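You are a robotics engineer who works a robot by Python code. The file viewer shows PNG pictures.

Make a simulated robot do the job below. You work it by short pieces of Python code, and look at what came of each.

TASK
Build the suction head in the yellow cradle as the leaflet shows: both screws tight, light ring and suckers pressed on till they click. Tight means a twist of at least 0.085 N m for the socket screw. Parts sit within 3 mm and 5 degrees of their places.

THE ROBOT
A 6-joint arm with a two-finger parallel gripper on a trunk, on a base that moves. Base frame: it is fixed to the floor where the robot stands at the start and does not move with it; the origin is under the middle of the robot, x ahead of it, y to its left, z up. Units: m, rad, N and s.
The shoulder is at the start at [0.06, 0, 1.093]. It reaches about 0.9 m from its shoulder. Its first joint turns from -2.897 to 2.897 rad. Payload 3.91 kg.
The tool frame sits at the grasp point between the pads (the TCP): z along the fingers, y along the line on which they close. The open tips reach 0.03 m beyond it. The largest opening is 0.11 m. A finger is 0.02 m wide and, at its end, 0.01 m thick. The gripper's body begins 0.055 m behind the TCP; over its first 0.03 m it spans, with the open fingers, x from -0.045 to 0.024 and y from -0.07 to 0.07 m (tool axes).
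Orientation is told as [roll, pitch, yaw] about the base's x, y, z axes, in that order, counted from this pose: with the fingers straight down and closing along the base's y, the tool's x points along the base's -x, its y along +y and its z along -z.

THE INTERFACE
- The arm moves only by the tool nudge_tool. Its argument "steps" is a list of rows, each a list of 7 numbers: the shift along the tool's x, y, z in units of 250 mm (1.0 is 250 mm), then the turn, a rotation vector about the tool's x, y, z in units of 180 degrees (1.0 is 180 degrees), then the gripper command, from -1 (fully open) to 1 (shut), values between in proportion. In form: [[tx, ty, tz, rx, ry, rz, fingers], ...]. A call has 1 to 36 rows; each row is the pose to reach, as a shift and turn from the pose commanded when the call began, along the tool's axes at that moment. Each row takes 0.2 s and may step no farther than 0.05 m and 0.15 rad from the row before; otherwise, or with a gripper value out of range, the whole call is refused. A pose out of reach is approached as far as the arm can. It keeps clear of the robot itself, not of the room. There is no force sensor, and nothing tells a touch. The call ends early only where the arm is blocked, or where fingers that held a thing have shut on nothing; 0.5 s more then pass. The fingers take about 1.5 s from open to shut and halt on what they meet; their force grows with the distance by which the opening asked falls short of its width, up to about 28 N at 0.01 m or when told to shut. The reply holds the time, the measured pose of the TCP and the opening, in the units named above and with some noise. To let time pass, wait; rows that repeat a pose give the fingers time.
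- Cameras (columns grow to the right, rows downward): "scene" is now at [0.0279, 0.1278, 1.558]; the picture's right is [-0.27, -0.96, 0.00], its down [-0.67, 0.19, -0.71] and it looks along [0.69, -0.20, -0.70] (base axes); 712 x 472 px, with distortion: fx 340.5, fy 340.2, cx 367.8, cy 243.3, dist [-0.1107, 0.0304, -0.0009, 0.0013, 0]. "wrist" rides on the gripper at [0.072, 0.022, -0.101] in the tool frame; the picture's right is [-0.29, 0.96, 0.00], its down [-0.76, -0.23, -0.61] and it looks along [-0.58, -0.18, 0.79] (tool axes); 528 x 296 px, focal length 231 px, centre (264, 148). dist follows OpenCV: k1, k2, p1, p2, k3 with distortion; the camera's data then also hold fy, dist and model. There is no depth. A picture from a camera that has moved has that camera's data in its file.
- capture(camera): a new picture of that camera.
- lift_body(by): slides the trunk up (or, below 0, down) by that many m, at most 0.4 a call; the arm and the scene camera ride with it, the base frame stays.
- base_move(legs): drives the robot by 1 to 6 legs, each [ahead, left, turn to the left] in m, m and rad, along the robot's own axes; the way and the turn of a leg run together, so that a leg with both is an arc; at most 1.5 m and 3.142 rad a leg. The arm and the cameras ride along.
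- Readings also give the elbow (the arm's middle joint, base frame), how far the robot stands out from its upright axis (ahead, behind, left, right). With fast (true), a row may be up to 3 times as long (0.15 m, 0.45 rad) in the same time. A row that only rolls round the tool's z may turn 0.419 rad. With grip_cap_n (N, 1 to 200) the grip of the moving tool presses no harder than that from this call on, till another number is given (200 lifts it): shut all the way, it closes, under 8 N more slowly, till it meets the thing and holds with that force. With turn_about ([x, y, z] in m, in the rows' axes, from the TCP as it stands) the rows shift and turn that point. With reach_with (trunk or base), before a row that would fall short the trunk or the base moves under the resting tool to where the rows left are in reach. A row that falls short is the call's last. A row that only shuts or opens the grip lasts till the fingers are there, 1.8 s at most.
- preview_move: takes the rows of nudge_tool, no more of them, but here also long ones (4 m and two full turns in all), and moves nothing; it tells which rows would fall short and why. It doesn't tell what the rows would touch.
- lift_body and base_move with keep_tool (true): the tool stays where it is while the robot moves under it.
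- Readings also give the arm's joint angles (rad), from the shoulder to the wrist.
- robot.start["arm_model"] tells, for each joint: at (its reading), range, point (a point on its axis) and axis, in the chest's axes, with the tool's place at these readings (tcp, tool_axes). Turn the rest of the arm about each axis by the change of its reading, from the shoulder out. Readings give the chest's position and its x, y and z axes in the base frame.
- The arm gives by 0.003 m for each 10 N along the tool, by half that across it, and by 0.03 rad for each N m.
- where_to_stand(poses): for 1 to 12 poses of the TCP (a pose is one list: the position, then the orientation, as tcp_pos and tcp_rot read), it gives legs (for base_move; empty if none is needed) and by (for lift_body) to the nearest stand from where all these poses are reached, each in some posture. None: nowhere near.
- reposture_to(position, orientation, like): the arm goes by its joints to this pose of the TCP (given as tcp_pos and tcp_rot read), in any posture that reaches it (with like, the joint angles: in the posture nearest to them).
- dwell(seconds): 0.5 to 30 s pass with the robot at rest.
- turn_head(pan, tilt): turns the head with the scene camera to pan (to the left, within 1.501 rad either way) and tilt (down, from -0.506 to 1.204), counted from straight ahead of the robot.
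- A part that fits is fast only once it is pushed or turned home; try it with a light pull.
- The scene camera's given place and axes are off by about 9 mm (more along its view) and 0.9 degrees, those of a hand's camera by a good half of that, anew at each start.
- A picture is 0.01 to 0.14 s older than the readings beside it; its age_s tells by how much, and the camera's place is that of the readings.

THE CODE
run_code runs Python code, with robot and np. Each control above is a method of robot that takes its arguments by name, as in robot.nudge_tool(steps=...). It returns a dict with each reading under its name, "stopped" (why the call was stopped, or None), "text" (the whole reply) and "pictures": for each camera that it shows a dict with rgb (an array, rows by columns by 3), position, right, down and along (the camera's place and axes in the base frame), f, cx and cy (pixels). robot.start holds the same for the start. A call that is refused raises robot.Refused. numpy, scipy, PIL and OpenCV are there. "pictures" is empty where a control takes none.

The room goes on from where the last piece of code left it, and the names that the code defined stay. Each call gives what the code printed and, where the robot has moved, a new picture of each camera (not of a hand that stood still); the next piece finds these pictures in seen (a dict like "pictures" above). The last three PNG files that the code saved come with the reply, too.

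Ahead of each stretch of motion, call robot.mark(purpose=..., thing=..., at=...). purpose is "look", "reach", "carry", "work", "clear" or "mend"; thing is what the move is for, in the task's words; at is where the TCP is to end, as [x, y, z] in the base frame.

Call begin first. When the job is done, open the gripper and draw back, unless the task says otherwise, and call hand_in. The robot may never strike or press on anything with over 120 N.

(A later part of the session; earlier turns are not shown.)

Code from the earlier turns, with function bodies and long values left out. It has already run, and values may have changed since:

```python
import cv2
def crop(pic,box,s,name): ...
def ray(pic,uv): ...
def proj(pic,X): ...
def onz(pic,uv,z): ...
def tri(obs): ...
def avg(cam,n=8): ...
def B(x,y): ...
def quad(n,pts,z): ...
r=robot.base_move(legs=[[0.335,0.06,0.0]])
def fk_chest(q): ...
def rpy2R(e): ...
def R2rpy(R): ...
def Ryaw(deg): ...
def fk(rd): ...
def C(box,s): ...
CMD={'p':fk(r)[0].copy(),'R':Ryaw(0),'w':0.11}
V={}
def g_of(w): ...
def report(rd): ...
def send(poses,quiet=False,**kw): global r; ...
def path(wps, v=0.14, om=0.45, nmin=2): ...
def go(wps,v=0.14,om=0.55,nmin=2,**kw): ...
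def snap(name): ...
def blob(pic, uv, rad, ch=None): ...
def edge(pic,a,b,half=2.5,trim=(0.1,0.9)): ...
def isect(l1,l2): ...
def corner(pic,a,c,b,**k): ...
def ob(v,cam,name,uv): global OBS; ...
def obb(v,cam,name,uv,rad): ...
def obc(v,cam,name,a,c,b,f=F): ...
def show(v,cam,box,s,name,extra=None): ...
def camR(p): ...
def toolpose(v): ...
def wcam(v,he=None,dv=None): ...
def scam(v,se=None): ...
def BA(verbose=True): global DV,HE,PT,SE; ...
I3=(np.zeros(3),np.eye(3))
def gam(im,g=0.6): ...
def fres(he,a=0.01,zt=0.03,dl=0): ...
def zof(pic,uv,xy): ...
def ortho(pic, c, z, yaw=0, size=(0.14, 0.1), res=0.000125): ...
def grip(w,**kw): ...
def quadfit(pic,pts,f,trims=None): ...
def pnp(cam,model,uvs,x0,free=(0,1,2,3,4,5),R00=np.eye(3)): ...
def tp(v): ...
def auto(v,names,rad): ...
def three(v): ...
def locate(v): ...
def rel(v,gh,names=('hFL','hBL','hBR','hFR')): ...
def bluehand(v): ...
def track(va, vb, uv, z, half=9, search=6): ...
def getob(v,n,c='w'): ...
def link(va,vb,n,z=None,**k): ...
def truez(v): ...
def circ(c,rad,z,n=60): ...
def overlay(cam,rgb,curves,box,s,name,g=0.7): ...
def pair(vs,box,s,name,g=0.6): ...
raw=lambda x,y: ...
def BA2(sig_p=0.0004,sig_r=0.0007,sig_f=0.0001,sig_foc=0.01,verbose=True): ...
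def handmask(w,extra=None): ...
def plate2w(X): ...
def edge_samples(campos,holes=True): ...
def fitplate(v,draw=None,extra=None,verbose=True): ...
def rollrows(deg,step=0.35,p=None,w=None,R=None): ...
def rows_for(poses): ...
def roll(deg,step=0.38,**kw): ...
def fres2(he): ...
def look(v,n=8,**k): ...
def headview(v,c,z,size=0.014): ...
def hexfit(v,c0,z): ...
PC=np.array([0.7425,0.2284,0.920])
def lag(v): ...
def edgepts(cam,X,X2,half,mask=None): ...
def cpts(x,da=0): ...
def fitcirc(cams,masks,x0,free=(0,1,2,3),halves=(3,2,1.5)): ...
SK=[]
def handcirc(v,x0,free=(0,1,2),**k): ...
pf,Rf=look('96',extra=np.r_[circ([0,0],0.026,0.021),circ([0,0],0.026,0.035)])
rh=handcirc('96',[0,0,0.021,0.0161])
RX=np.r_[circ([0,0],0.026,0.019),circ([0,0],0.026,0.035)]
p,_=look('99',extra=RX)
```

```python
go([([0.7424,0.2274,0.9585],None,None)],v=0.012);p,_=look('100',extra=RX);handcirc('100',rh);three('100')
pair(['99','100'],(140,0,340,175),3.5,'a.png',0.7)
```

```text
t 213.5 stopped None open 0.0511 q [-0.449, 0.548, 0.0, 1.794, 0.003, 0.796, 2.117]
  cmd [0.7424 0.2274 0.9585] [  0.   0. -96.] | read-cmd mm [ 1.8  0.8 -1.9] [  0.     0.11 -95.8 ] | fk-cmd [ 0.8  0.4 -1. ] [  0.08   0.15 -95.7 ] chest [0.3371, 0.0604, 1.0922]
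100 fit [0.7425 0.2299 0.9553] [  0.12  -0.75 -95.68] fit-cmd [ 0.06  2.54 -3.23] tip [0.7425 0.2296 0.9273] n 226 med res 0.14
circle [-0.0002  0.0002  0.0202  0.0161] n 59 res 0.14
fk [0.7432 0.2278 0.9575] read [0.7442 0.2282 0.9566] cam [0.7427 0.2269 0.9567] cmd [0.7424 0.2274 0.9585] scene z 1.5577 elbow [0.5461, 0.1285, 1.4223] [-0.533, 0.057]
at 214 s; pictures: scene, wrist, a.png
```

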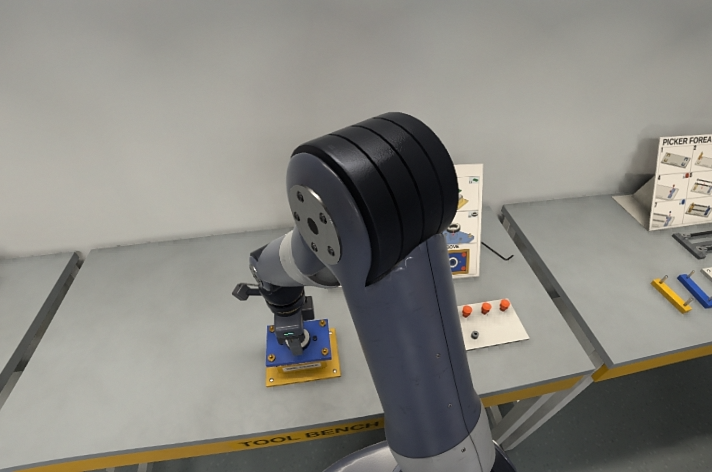

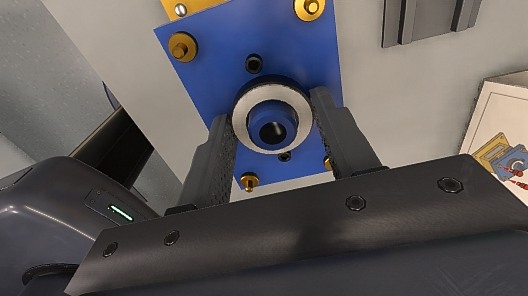

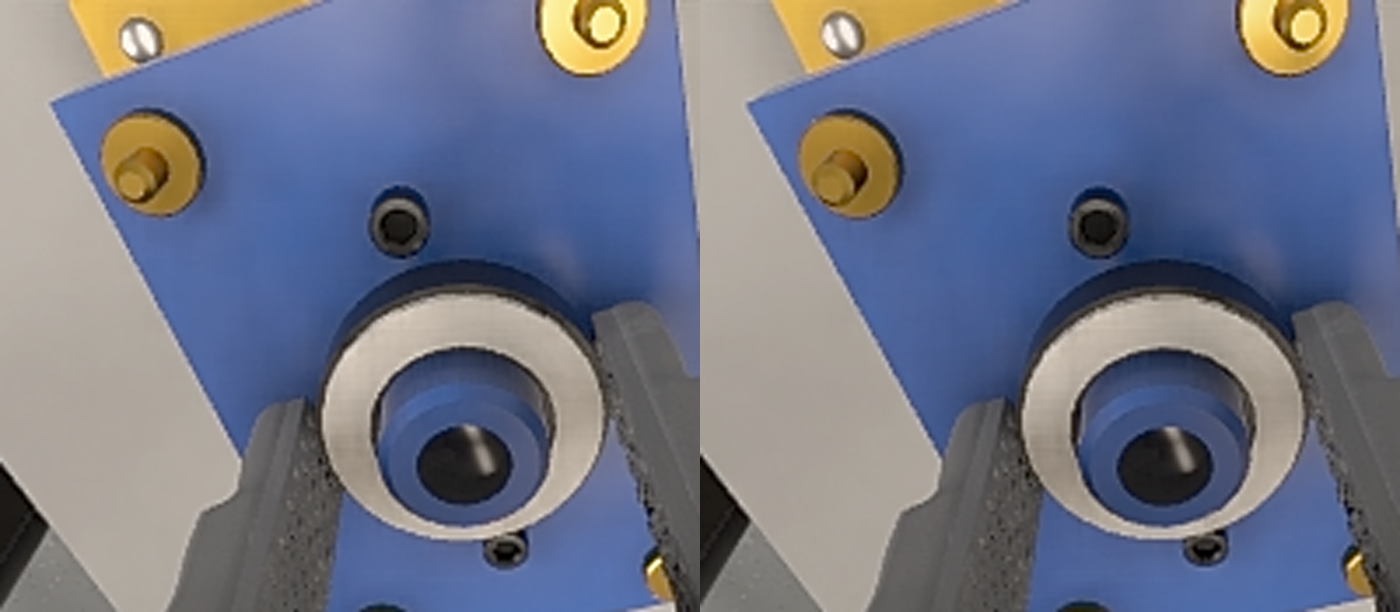

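```python
robot.mark(purpose='clear',thing='light ring',at=[0.7424,0.222,1.0])
go([([0.7424,0.2274,0.954],None,None)],v=0.012);grip(0.066);look('101',extra=RX)
go([([0.7424,0.2272,0.985],None,None),([0.7424,0.221,1.003],None,0.06)],v=0.09);look('102')
def fcam(v): c=wcam(V[v]['fit']);c['rgb']=V[v]['w']['rgb'];return c
vs=['66','69','78','79','83','90','93','96','101','102'];cams=[fcam(v) for v in vs];masks=[handmask(V[v]['rd']['opening']) for v in vs]
NP={}
for n,(sx,sy) in dict(FL=(-1,1),BL=(1,1),FR=(-1,-1),BR=(1,-1)).items():
    NP[n]=plate2w([sx*0.034,sy*0.054,0.003])[0];x=fitcirc(cams,masks,[*NP[n],0.0078],halves=(2,1.5));print(n,(x[:3]-NP[n])*1e3)
cur=[circ(c,rr,0.92+h) for c in NP.values() for rr,h in((0.0078,0.003),(0.002,0.013))]+[circ(PC,0.0161,0.9345),circ(PC,0.0256,0.9205)]
overlay(fcam('102'),V['102']['w']['rgb'],cur,(165,0,365,165),6,'a.png');overlay(fcam('69'),V['69']['w']['rgb'],cur[:8],(90,0,365,165),5,'b.png')
```

```text
t 214.1 stopped None open 0.0511 q [-0.449, 0.555, 0.0, 1.794, 0.003, 0.791, 2.119]
  cmd [0.7424 0.2274 0.954 ] [  0.   0. -96.] | read-cmd mm [1.4 1.2 1.5] [  0.     0.11 -95.8 ] | fk-cmd [0.7 0.6 1.1] [ -0.     0.08 -95.81] chest [0.3369, 0.0606, 1.0924]
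t 214.7 stopped None open 0.0656 q [-0.447, 0.555, 0.0, 1.798, 0.003, 0.789, 2.117]
  cmd [0.7424 0.2274 0.954 ] [  0.   0. -96.] | read-cmd mm [0.1 0.7 0.8] [  0.     0.11 -95.8 ] | fk-cmd [-0.4 -1.   0.2] [ -0.1    0.04 -95.81] chest [0.3367, 0.0603, 1.0923]
101 fit [0.7417 0.2285 0.9548] [ -0.06   0.06 -95.67] fit-cmd [-0.66  1.13  0.81] tip [0.7417 0.2286 0.9268] n 229 med res 0.1
t 216.0 stopped None open 0.06 q [-0.431, 0.447, 0.0, 1.768, 0.003, 0.929, 2.103]
  cmd [0.7424 0.221  1.003 ] [  0.   0. -96.] | read-cmd mm [ 1.1 -0.1 -0.2] [ -0.11   0.11 -95.8 ] | fk-cmd [-0.7 -1.3 -0.4] [ -0.2  -0.  -95.9] chest [0.3366, 0.0603, 1.0923]
102 fit [0.7417 0.2218 1.0035] [ -0.13   0.04 -95.68] fit-cmd [-0.69  0.85  0.51] tip [0.7417 0.2219 0.9755] n 283 med res 0.1
circle [0.7145 0.2858 0.9245 0.0072] n 470 res 0.37
FL [0.0951 0.1376 1.5468]
circle [0.7821 0.2785 0.9244 0.007 ] n 147 res 0.22
BL [0.0173 0.0212 1.4095]
circle [0.703  0.1783 0.9246 0.0072] n 529 res 0.29
FR [ 0.0512 -0.0427  1.6267]
circle [0.7705 0.1711 0.9248 0.0072] n 325 res 0.3
BR [-0.1077  0.035   1.7828]
at 216 s; pictures: scene, wrist, a.png, b.png
```

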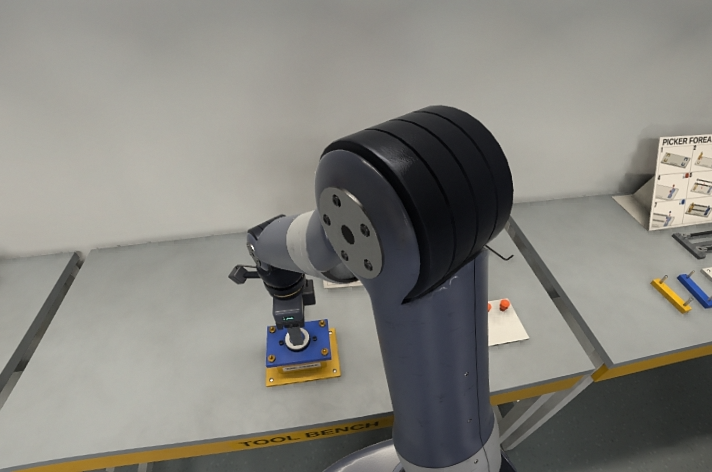

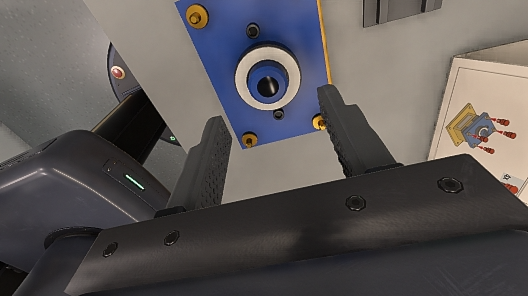

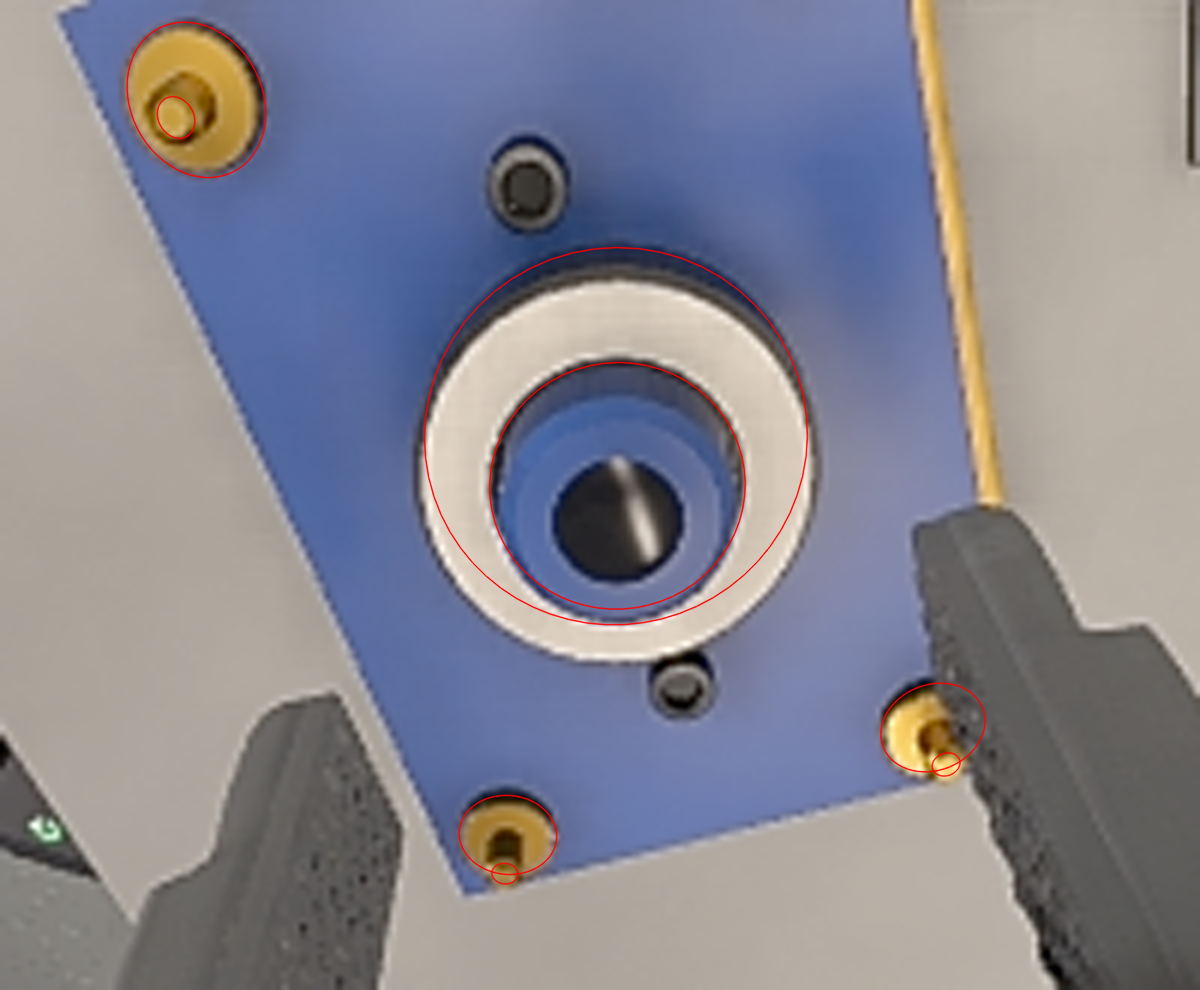

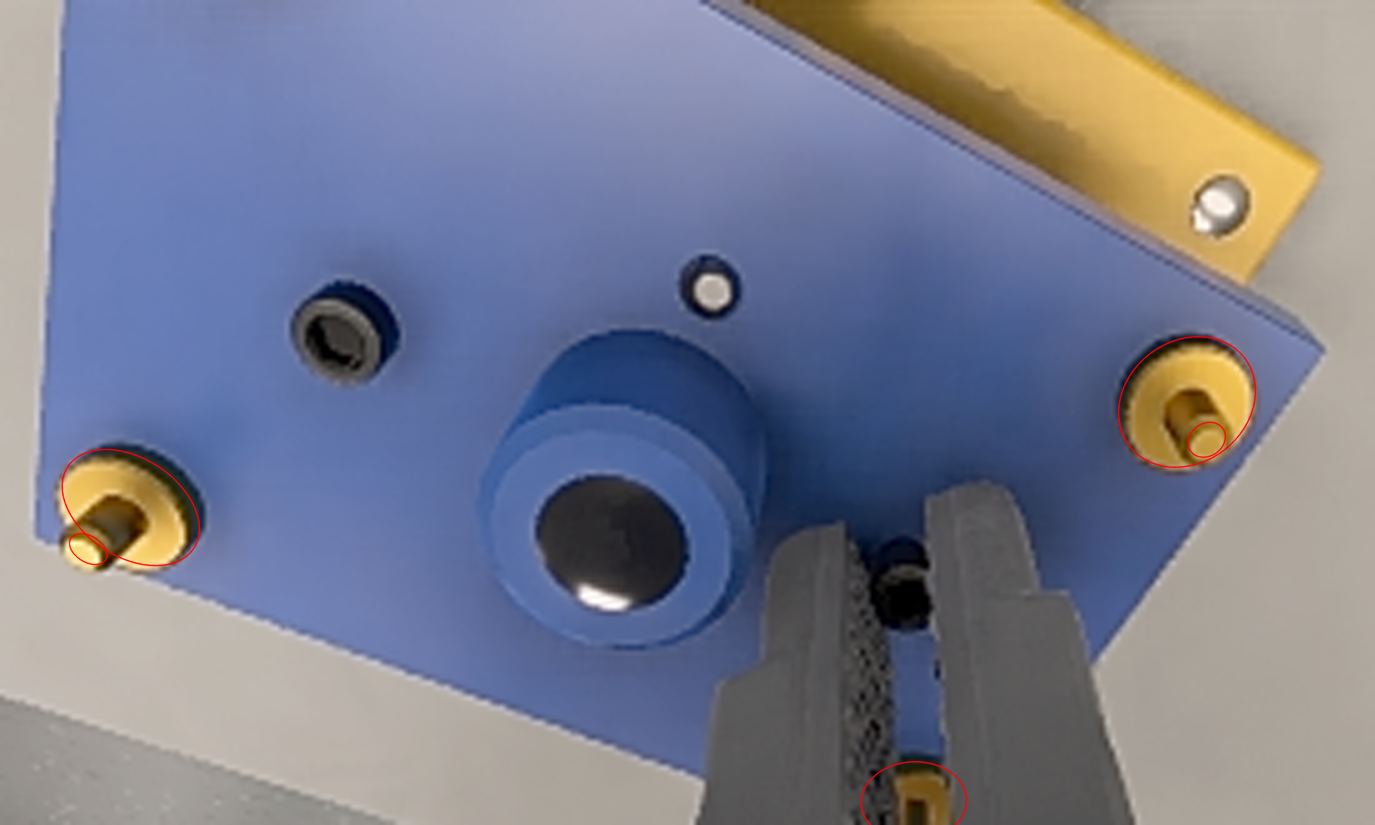

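```python
def to_sucker(i,v):
    s=SK[i];robot.mark(purpose='reach',thing='sucker',at=[float(s[0]),float(s[1]),0.8995])
    a=CMD['p'];b=np.array([s[0]-0.0003,s[1],0.925])
    go([([(a[0]+b[0])/2,(a[1]+b[1])/2,1.003],-96,(CMD['w']+0.038)/2),([b[0],b[1]+0.015,0.968],-96,0.038),(b,-96,0.038)],v=0.16,quiet=True);snap(v)
    d=tp(v)[0][2]-0.8837
    x=handcirc(v,[0,0,d,0.0114],(0,1,3))
    p=CMD['p']+CMD['R']@[x[0],x[1],0];p[2]=0.8987
    assert np.hypot(*x[:2])<0.003
    go([(p,None,None)],v=0.04);snap(v+'b')
    x=handcirc(v+'b',[0,0,tp(v+'b')[0][2]-0.8837,0.0114],(0,1,3));return x
x=to_sucker(0,'103')
pair(['103','103b'],(225,70,320,165),7,'a.png',0.8)
```

```text
circle [0.0006 0.0014 0.0422 0.0115] n 68 res 0.18
t 220.4 stopped None open 0.0378 q [0.475, 0.71, 0.0, 1.768, -0.009, 0.665, 1.204]
  cmd [ 0.7492 -0.1232  0.8987] [  0.   0. -96.] | read-cmd mm [0.4 1.  1.3] [ -0.23  -0.17 -95.91] | fk-cmd [-1.  -0.1  0.8] [ -0.21  -0.27 -95.79] chest [0.3355, 0.0594, 1.0921]
circle [-0.0005  0.0001  0.0157  0.0115] n 69 res 0.09
at 220 s; pictures: scene, wrist, a.png
```

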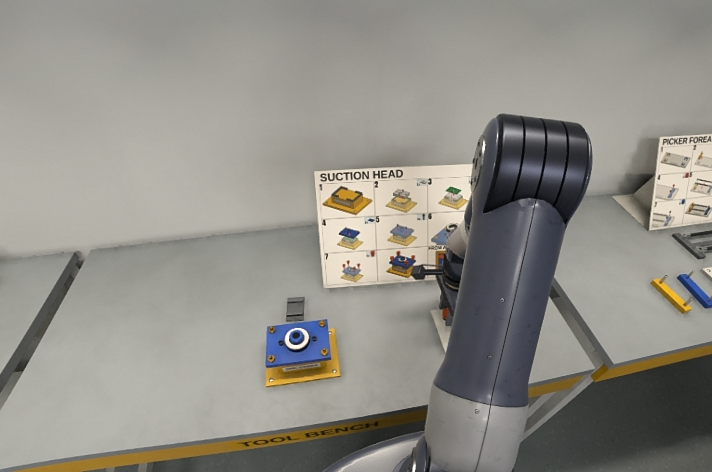

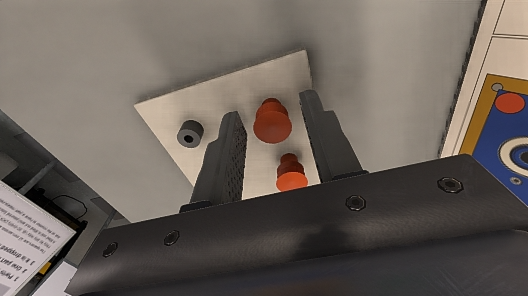

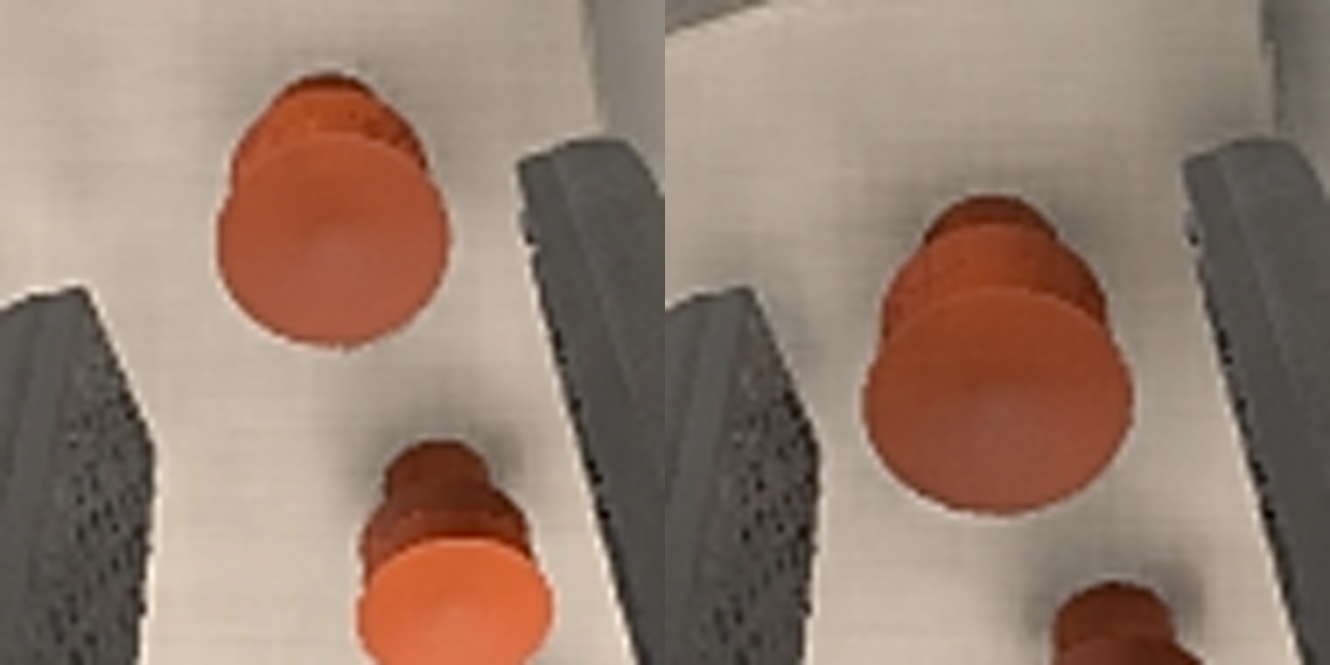

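```python
SX=np.r_[circ([0,0],0.012,0.014),circ([0,0],0.008,0.043)]
def carry_sucker(n,v,off=(0,0)):
    grip(0);snap(v)
    assert 0.015<r['opening']<0.024
    t=NP[n]+[*off,0];a=CMD['p'].copy();robot.mark(purpose='carry',thing='sucker',at=[float(t[0]),float(t[1]),0.9665])
    go([(a+[0,0.004,0.06],None,None),([0.65*a[0]+0.35*t[0],0.65*a[1]+0.35*t[1],1.022],None,None),([t[0],t[1]-0.02,1.018],None,None),([t[0],t[1],0.982],None,None)],v=0.16)
    pf,Rf=look(v+'b',extra=SX);x=handcirc(v+'b',[0,0,0.0157,0.0115],(0,1,3))
    bot=pf+Rf@[x[0],x[1],0.042];print('nipple - stem mm',(NP[n]-bot)*1e3)
    overlay(wcam(I3),V[v+'b']['w']['rgb'],[cpts(x),circ(x,0.0065,0.042)],(215,50,330,165),8,'a.png')
    return (NP[n]-bot)[:2]
d=carry_sucker('BL','104',(0.0002,-0.0008))
pair(['103b','104','104b'],(240,80,305,155),8,'b.png',0.8)
```

```text
t 221.2 stopped None open 0.0203 q [0.475, 0.714, 0.0, 1.766, -0.009, 0.665, 1.206]
  cmd [ 0.7492 -0.1232  0.8987] [  0.   0. -96.] | read-cmd mm [0.5 1.2 0.7] [ -0.34  -0.17 -95.91] | fk-cmd [-0.8 -0.2 -0.4] [ -0.32  -0.23 -95.91] chest [0.3355, 0.0594, 1.0921]
t 225.3 stopped None open 0.0203 q [-0.511, 0.618, 0.0, 1.569, 0.003, 0.955, 2.183]
  cmd [0.7822 0.2777 0.982 ] [  0.   0. -96.] | read-cmd mm [0.8 1.4 0.9] [ -0.06   0.   -95.91] | fk-cmd [0.9 1.  1.3] [ -0.11   0.04 -95.9 ] chest [0.3371, 0.0615, 1.0932]
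104b fit [0.7822 0.2789 0.9829] [ -0.11   0.02 -95.77] fit-cmd [-0.06  1.25  0.88] tip [0.7821 0.279  0.9549] n 179 med res 0.1
circle [-0.0011  0.0004  0.0157  0.0115] n 24 res 0.25
nipple - stem mm [ -0.377    0.6366 -17.8759]
at 225 s; pictures: scene, wrist, a.png, b.png
```

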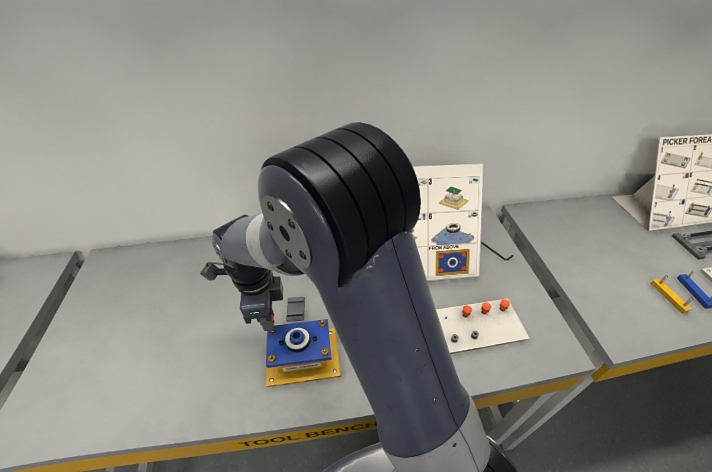

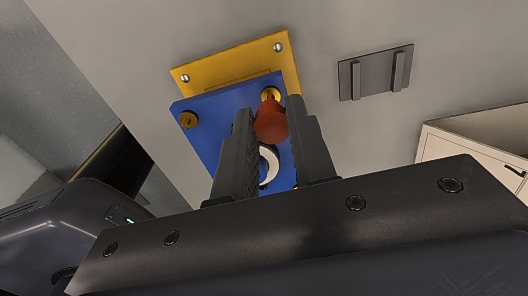

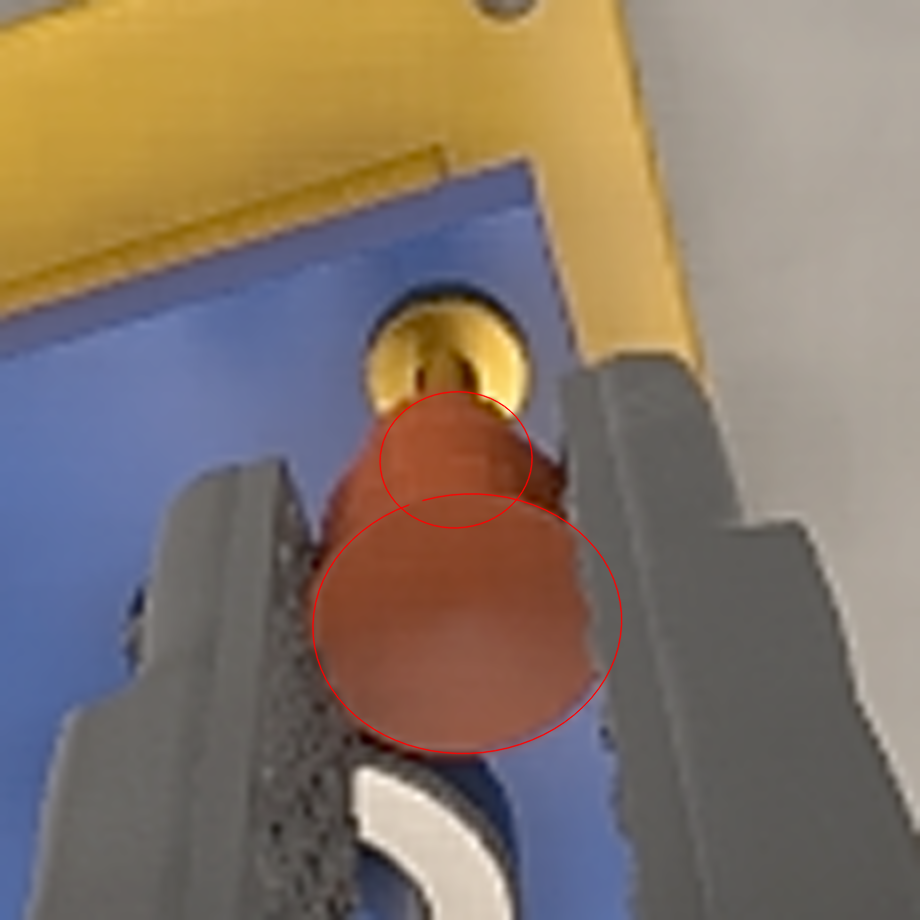

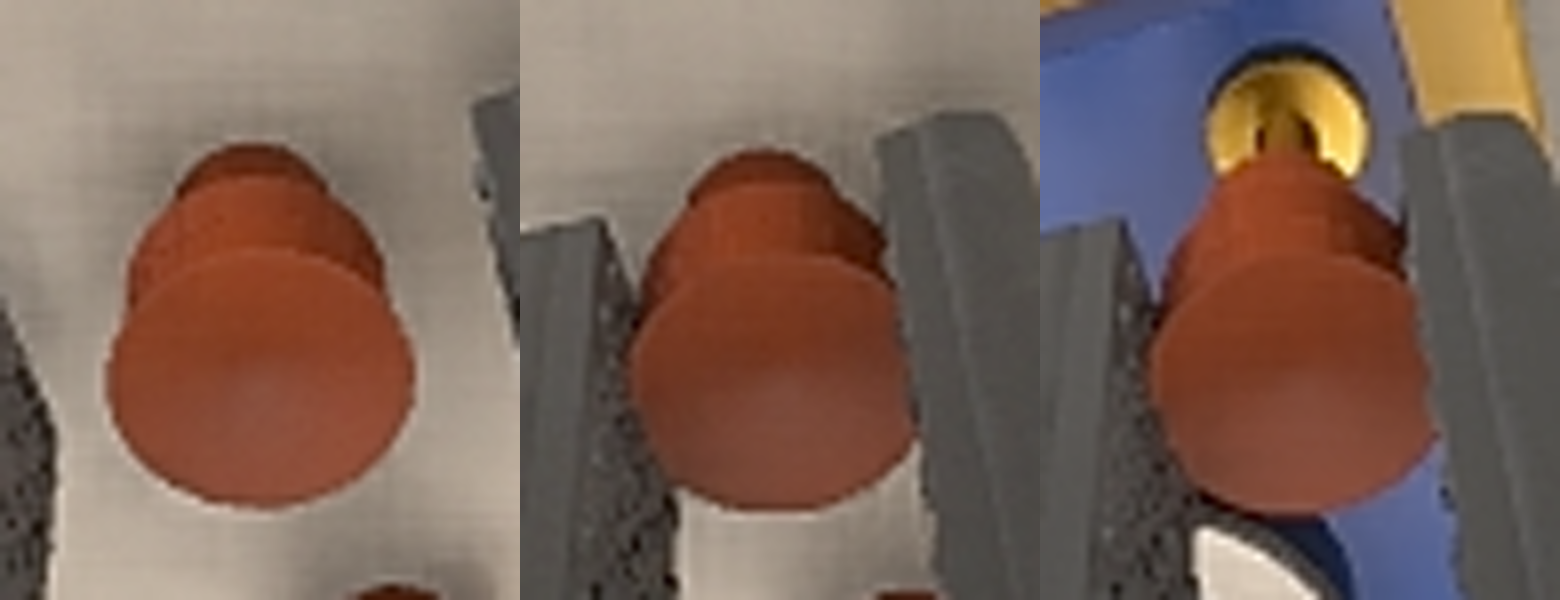

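```python
xy=CMD['p'][:2]+[-0.0001,0.0005]
go([([*xy,0.977],None,None),([*xy,0.970],None,None)],v=0.015);p,_=look('105',extra=SX)
if p[2]<0.972:
    robot.mark(purpose='work',thing='sucker',at=[float(xy[0]),float(xy[1]),0.9665])
    go([([*xy,0.9652],None,None)],v=0.012);p,_=look('106',extra=SX)
pair([v for v in('104b','105','106') if v in V],(240,80,305,155),8,'b.png',0.8)
```

```text
t 226.6 stopped None open 0.0203 q [-0.513, 0.639, 0.0, 1.578, 0.0, 0.923, 2.185]
  cmd [0.7821 0.2782 0.97  ] [  0.   0. -96.] | read-cmd mm [ 1.4 -0.3  1.4] [  0.06   0.   -95.91] | fk-cmd [1.2 0.8 1.7] [  0.06  -0.01 -95.8 ] chest [0.3372, 0.0614, 1.0932]
105 fit [0.7826 0.2791 0.9714] [  0.03  -0.01 -95.78] fit-cmd [0.41 0.87 1.44] tip [0.7826 0.279  0.9434] n 172 med res 0.1
t 227.3 stopped None open 0.0203 q [-0.511, 0.648, 0.0, 1.58, 0.0, 0.913, 2.185]
  cmd [0.7821 0.2782 0.9652] [  0.   0. -96.] | read-cmd mm [0.3 2.1 2.3] [  0.06   0.   -95.91] | fk-cmd [1.5 0.1 2.2] [  0.02  -0.04 -95.91] chest [0.337, 0.0614, 1.0933]
106 fit [0.7829 0.2787 0.9673] [  0.02  -0.04 -96.02] fit-cmd [0.79 0.54 2.09] tip [0.7829 0.2787 0.9393] n 171 med res 0.1
at 227 s; pictures: scene, wrist, b.png
```

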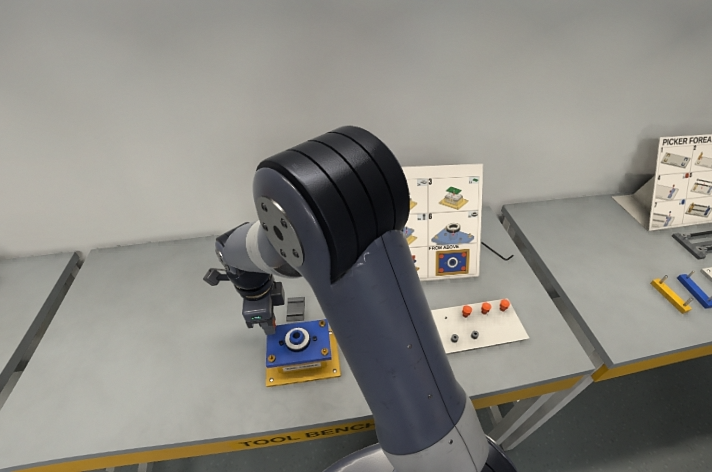

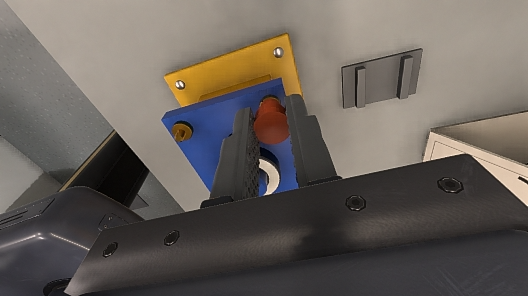

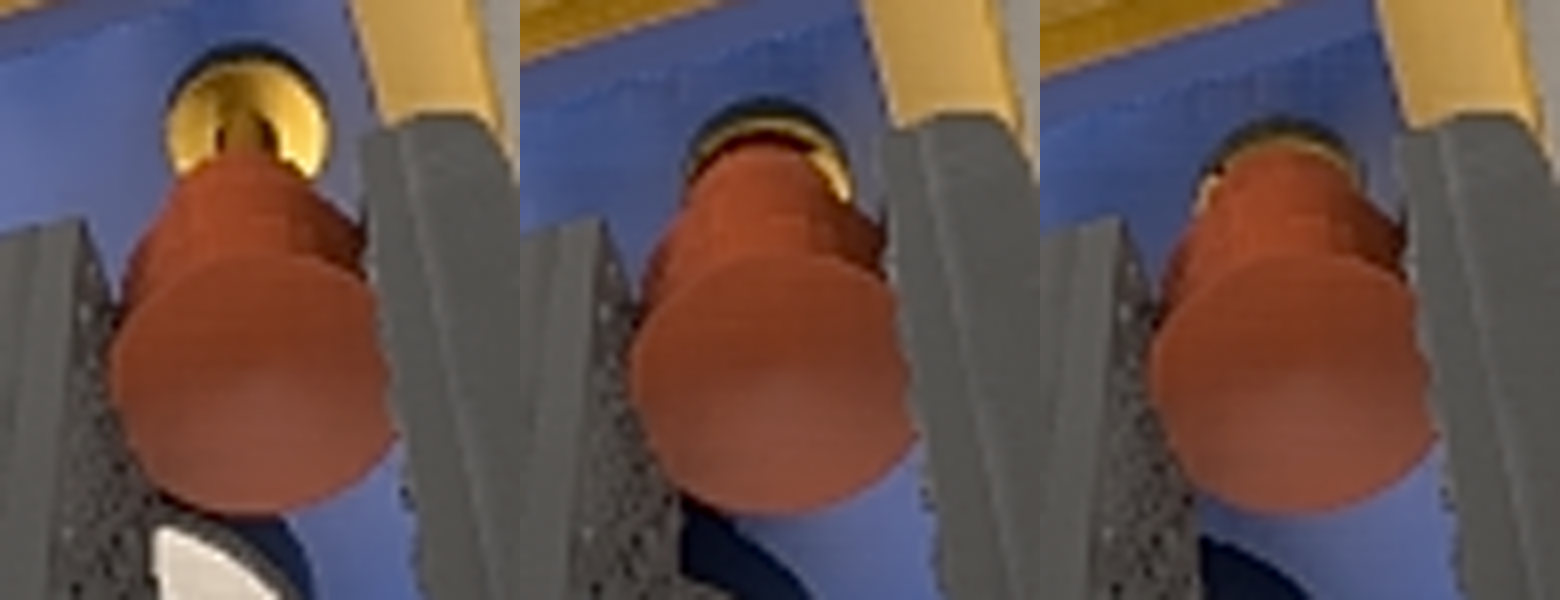

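```python
xy=xy+[-0.0003,0]
go([([*xy,0.960],None,None)],v=0.008);look('107',extra=SX);three('107')
go([([*xy,0.9680],None,None)],v=0.01);look('108',extra=SX);three('108')
pair(['106','107','108'],(240,80,305,155),8,'b.png',0.8)
```

```text
t 228.2 stopped None open 0.0203 q [-0.513, 0.648, 0.0, 1.581, -0.002, 0.908, 2.189]
  cmd [0.7818 0.2782 0.96  ] [  0.   0. -96.] | read-cmd mm [0.4 2.2 7.5] [  0.23  -0.06 -95.91] | fk-cmd [0.  0.5 6.2] [  0.29   0.04 -95.96] chest [0.3349, 0.061, 1.0921]
107 fit [0.7826 0.2787 0.9671] [  0.26   0.   -95.97] fit-cmd [0.76 0.56 7.11] tip [0.7827 0.2787 0.9391] n 170 med res 0.1
fk [0.7818 0.2787 0.9662] read [0.7822 0.2804 0.9675] cam [0.7833 0.278  0.9655] cmd [0.7818 0.2782 0.96  ] scene z 1.5581 elbow [0.568, 0.1563, 1.4029] [-0.533, 0.057]
t 229.3 stopped None open 0.0203 q [-0.515, 0.642, 0.0, 1.587, -0.002, 0.906, 2.187]
  cmd [0.7818 0.2782 0.968 ] [  0.   0. -96.] | read-cmd mm [-0.1  1.2 -0.8] [  0.23   0.06 -95.74] | fk-cmd [-0.3  1.5 -0.3] [  0.34   0.08 -95.73] chest [0.3364, 0.0619, 1.0928]
108 fit [0.7825 0.2788 0.9672] [  0.27   0.06 -96.05] fit-cmd [ 0.61  0.59 -0.8 ] tip [0.7826 0.2788 0.9392] n 170 med res 0.1
fk [0.7815 0.2797 0.9677] read [0.7817 0.2794 0.9672] cam [0.7815 0.2788 0.9661] cmd [0.7818 0.2782 0.968 ] scene z 1.5576 elbow [0.5646, 0.1551, 1.4046] [-0.533, 0.057]
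at 229 s; pictures: scene, wrist, b.png
```

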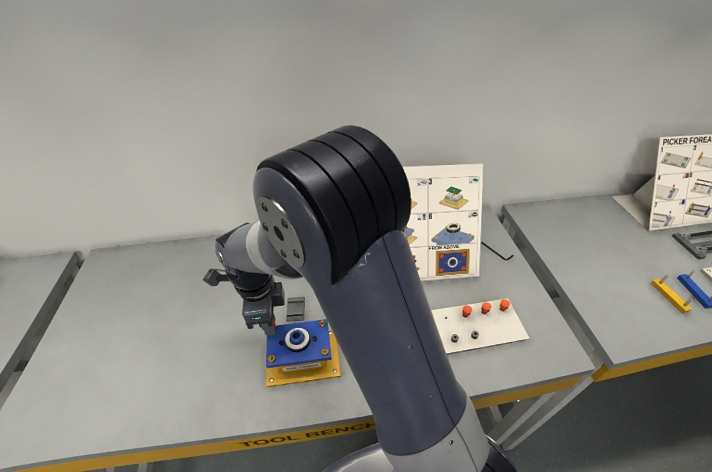

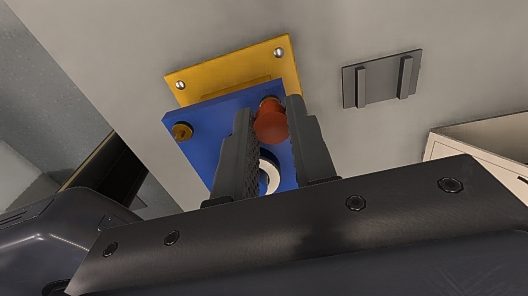

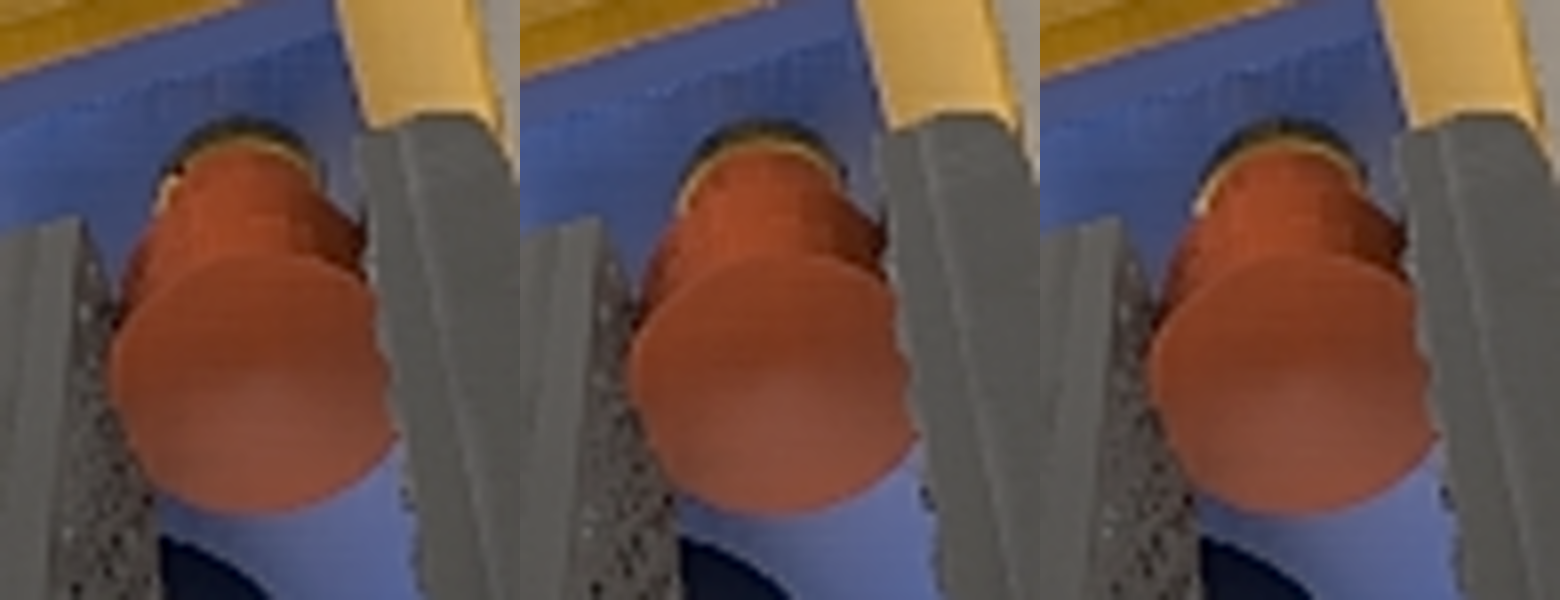

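```python
go([([*xy,0.9697],None,None)],v=0.01);look('109',extra=SX);three('109')
pair(['107','109'],(150,20,330,160),4,'b.png',0.8)
```

```text
t 229.9 stopped None open 0.0203 q [-0.513, 0.641, 0.0, 1.585, 0.002, 0.911, 2.185]
  cmd [0.7818 0.2782 0.9697] [  0.   0. -96.] | read-cmd mm [ 0.8  0.2 -0.3] [  0.06   0.11 -95.91] | fk-cmd [-0.2  1.2 -1. ] [  0.13   0.16 -95.87] chest [0.3364, 0.0619, 1.0929]
109 fit [0.7825 0.2783 0.9677] [  0.09   0.14 -96.34] fit-cmd [ 0.63  0.16 -2.03] tip [0.7825 0.2784 0.9397] n 172 med res 0.1
fk [0.7816 0.2794 0.9687] read [0.7826 0.2784 0.9694] cam [0.7811 0.2792 0.967 ] cmd [0.7818 0.2782 0.9697] scene z 1.5578 elbow [0.5635, 0.1586, 1.4005] [-0.533, 0.057]
at 230 s; pictures: scene, wrist, b.png
```

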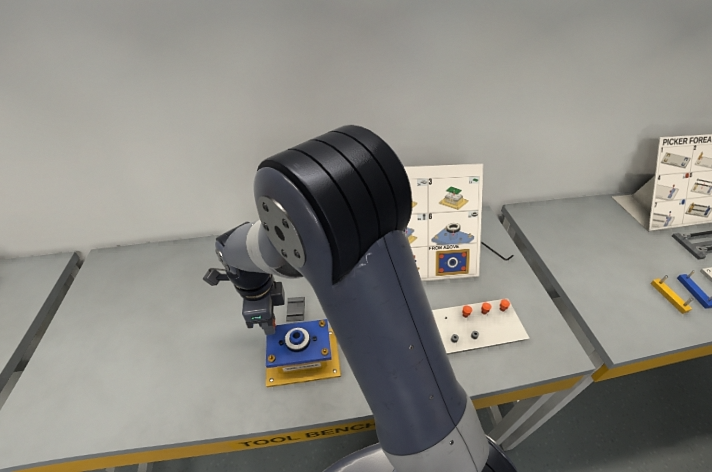

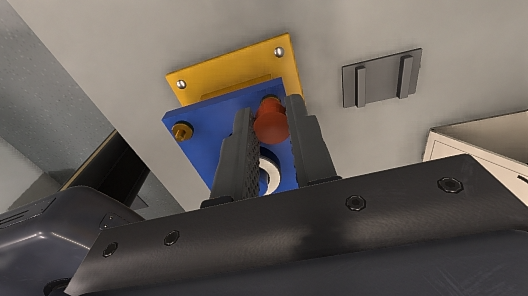

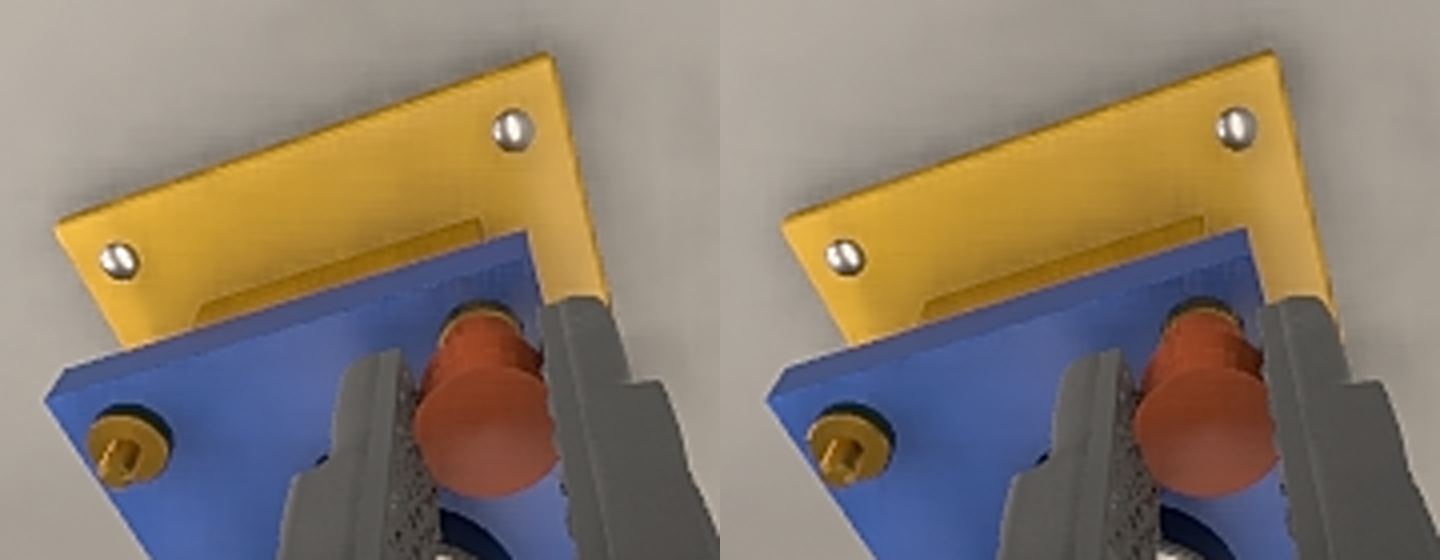

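```python
pair(['106','107','108','109'],(255,88,287,112),12,'b.png',0.8)
def shift(va,vb,box):
    x0,y0,x1,y1=box;up=lambda im:cv2.resize(im,None,fx=10,fy=10,interpolation=cv2.INTER_CUBIC)
    A=up(V[va]['w']['rgb'][y0:y1,x0:x1]);Bm=up(V[vb]['w']['rgb'][y0-4:y1+4,x0-4:x1+4])
    _,sc,_,(x,y)=cv2.minMaxLoc(cv2.matchTemplate(Bm,A,cv2.TM_CCOEFF_NORMED));return (x-40)/10,(y-40)/10
for v in('105','106','108','109'): print(v,'collar',shift('107',v,(262,91,279,98)),'plate corner',shift('107',v,(273,74,286,86)),'cradle bolt',shift('107',v,(270,44,287,60)),'cup',shift('107',v,(262,138,280,148)))
```

```text
105 collar (0.3, -2.4) plate corner (0.1, -2.0) cradle bolt (0.1, -1.5) cup (3.3, -0.5)
106 collar (-0.1, -0.1) plate corner (-0.1, -0.1) cradle bolt (0.2, -0.2) cup (0.1, -0.1)
108 collar (0.2, -0.1) plate corner (0.1, 0.0) cradle bolt (0.5, 0.0) cup (0.1, -0.1)
109 collar (0.0, -0.5) plate corner (0.1, -0.7) cradle bolt (0.9, -0.6) cup (1.1, -0.3)
at 230 s; pictures: b.png
```

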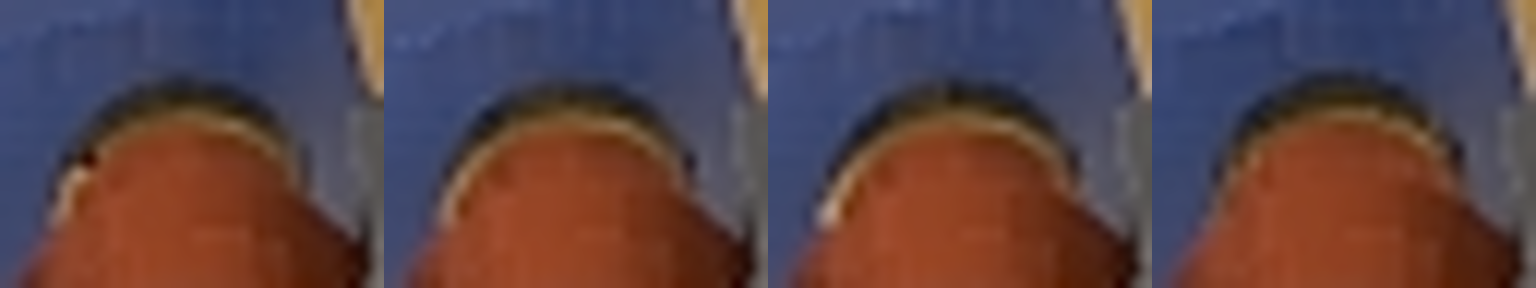

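```python
def release_sucker(v):
    xy=CMD['p'][:2].copy();robot.mark(purpose='clear',thing='sucker',at=[float(xy[0]),float(xy[1])-0.004,1.008])
    p=np.array([*xy,0.9662]);send([(p,CMD['R'],0),(p,CMD['R'],0.034)],quiet=True)
    go([([*xy,0.99],None,None),([xy[0],xy[1]-0.004,1.008],None,0.037)],v=0.09,quiet=True);look(v)
release_sucker('110')
x=to_sucker(1,'111');assert np.hypot(*x[:2])<0.0015
d=carry_sucker('FL','112',(-0.0004,-0.0005))
pair(['110'],(150,0,350,150),5,'b.png',0.8)
```

```text
110 fit [0.7823 0.274  1.0081] [ -0.08   0.03 -96.09] fit-cmd [ 0.42 -0.14  0.1 ] tip [0.7822 0.2741 0.9801] n 358 med res 0.11
circle [-0.0002  0.0008  0.0429  0.0116] n 68 res 0.13
t 237.2 stopped None open 0.0374 q [0.592, 0.745, 0.0, 1.695, 0.002, 0.703, 1.08]
  cmd [ 0.7441 -0.1733  0.8987] [  0.   0. -96.] | read-cmd mm [-0.1  1.2  0.9] [ -0.17   0.06 -95.91] | fk-cmd [-1.1  0.4  1.2] [ -0.05   0.11 -95.89] chest [0.336, 0.0601, 1.093]
circle [ 0.0001 -0.0001  0.0157  0.0115] n 66 res 0.11
t 238.0 stopped None open 0.0205 q [0.592, 0.745, 0.0, 1.693, 0.002, 0.705, 1.08]
  cmd [ 0.7441 -0.1733  0.8987] [  0.   0. -96.] | read-cmd mm [0.3 1.1 1.4] [ -0.06   0.06 -95.91] | fk-cmd [-0.7  0.1  1.6] [ -0.05   0.11 -95.89] chest [0.336, 0.0602, 1.093]
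t 242.8 stopped None open 0.0205 q [-0.614, 0.504, 0.0, 1.758, 0.002, 0.88, 2.286]
  cmd [0.714  0.2852 0.982 ] [  0.   0. -96.] | read-cmd mm [-0.   1.5  1.1] [ -0.17   0.06 -95.91] | fk-cmd [-0.4  1.3  0.5] [ -0.08  -0.01 -95.87] chest [0.336, 0.062, 1.0918]
112b fit [0.714  0.2862 0.9834] [ -0.11   0.01 -96.15] fit-cmd [-0.07  0.99  1.42] tip [0.7139 0.2862 0.9554] n 258 med res 0.1
circle [0.0004 0.0001 0.0157 0.0114] n 26 res 0.16
nipple - stem mm [  0.4602  -0.861  -18.4166]
at 243 s; pictures: scene, wrist, a.png, b.png
```

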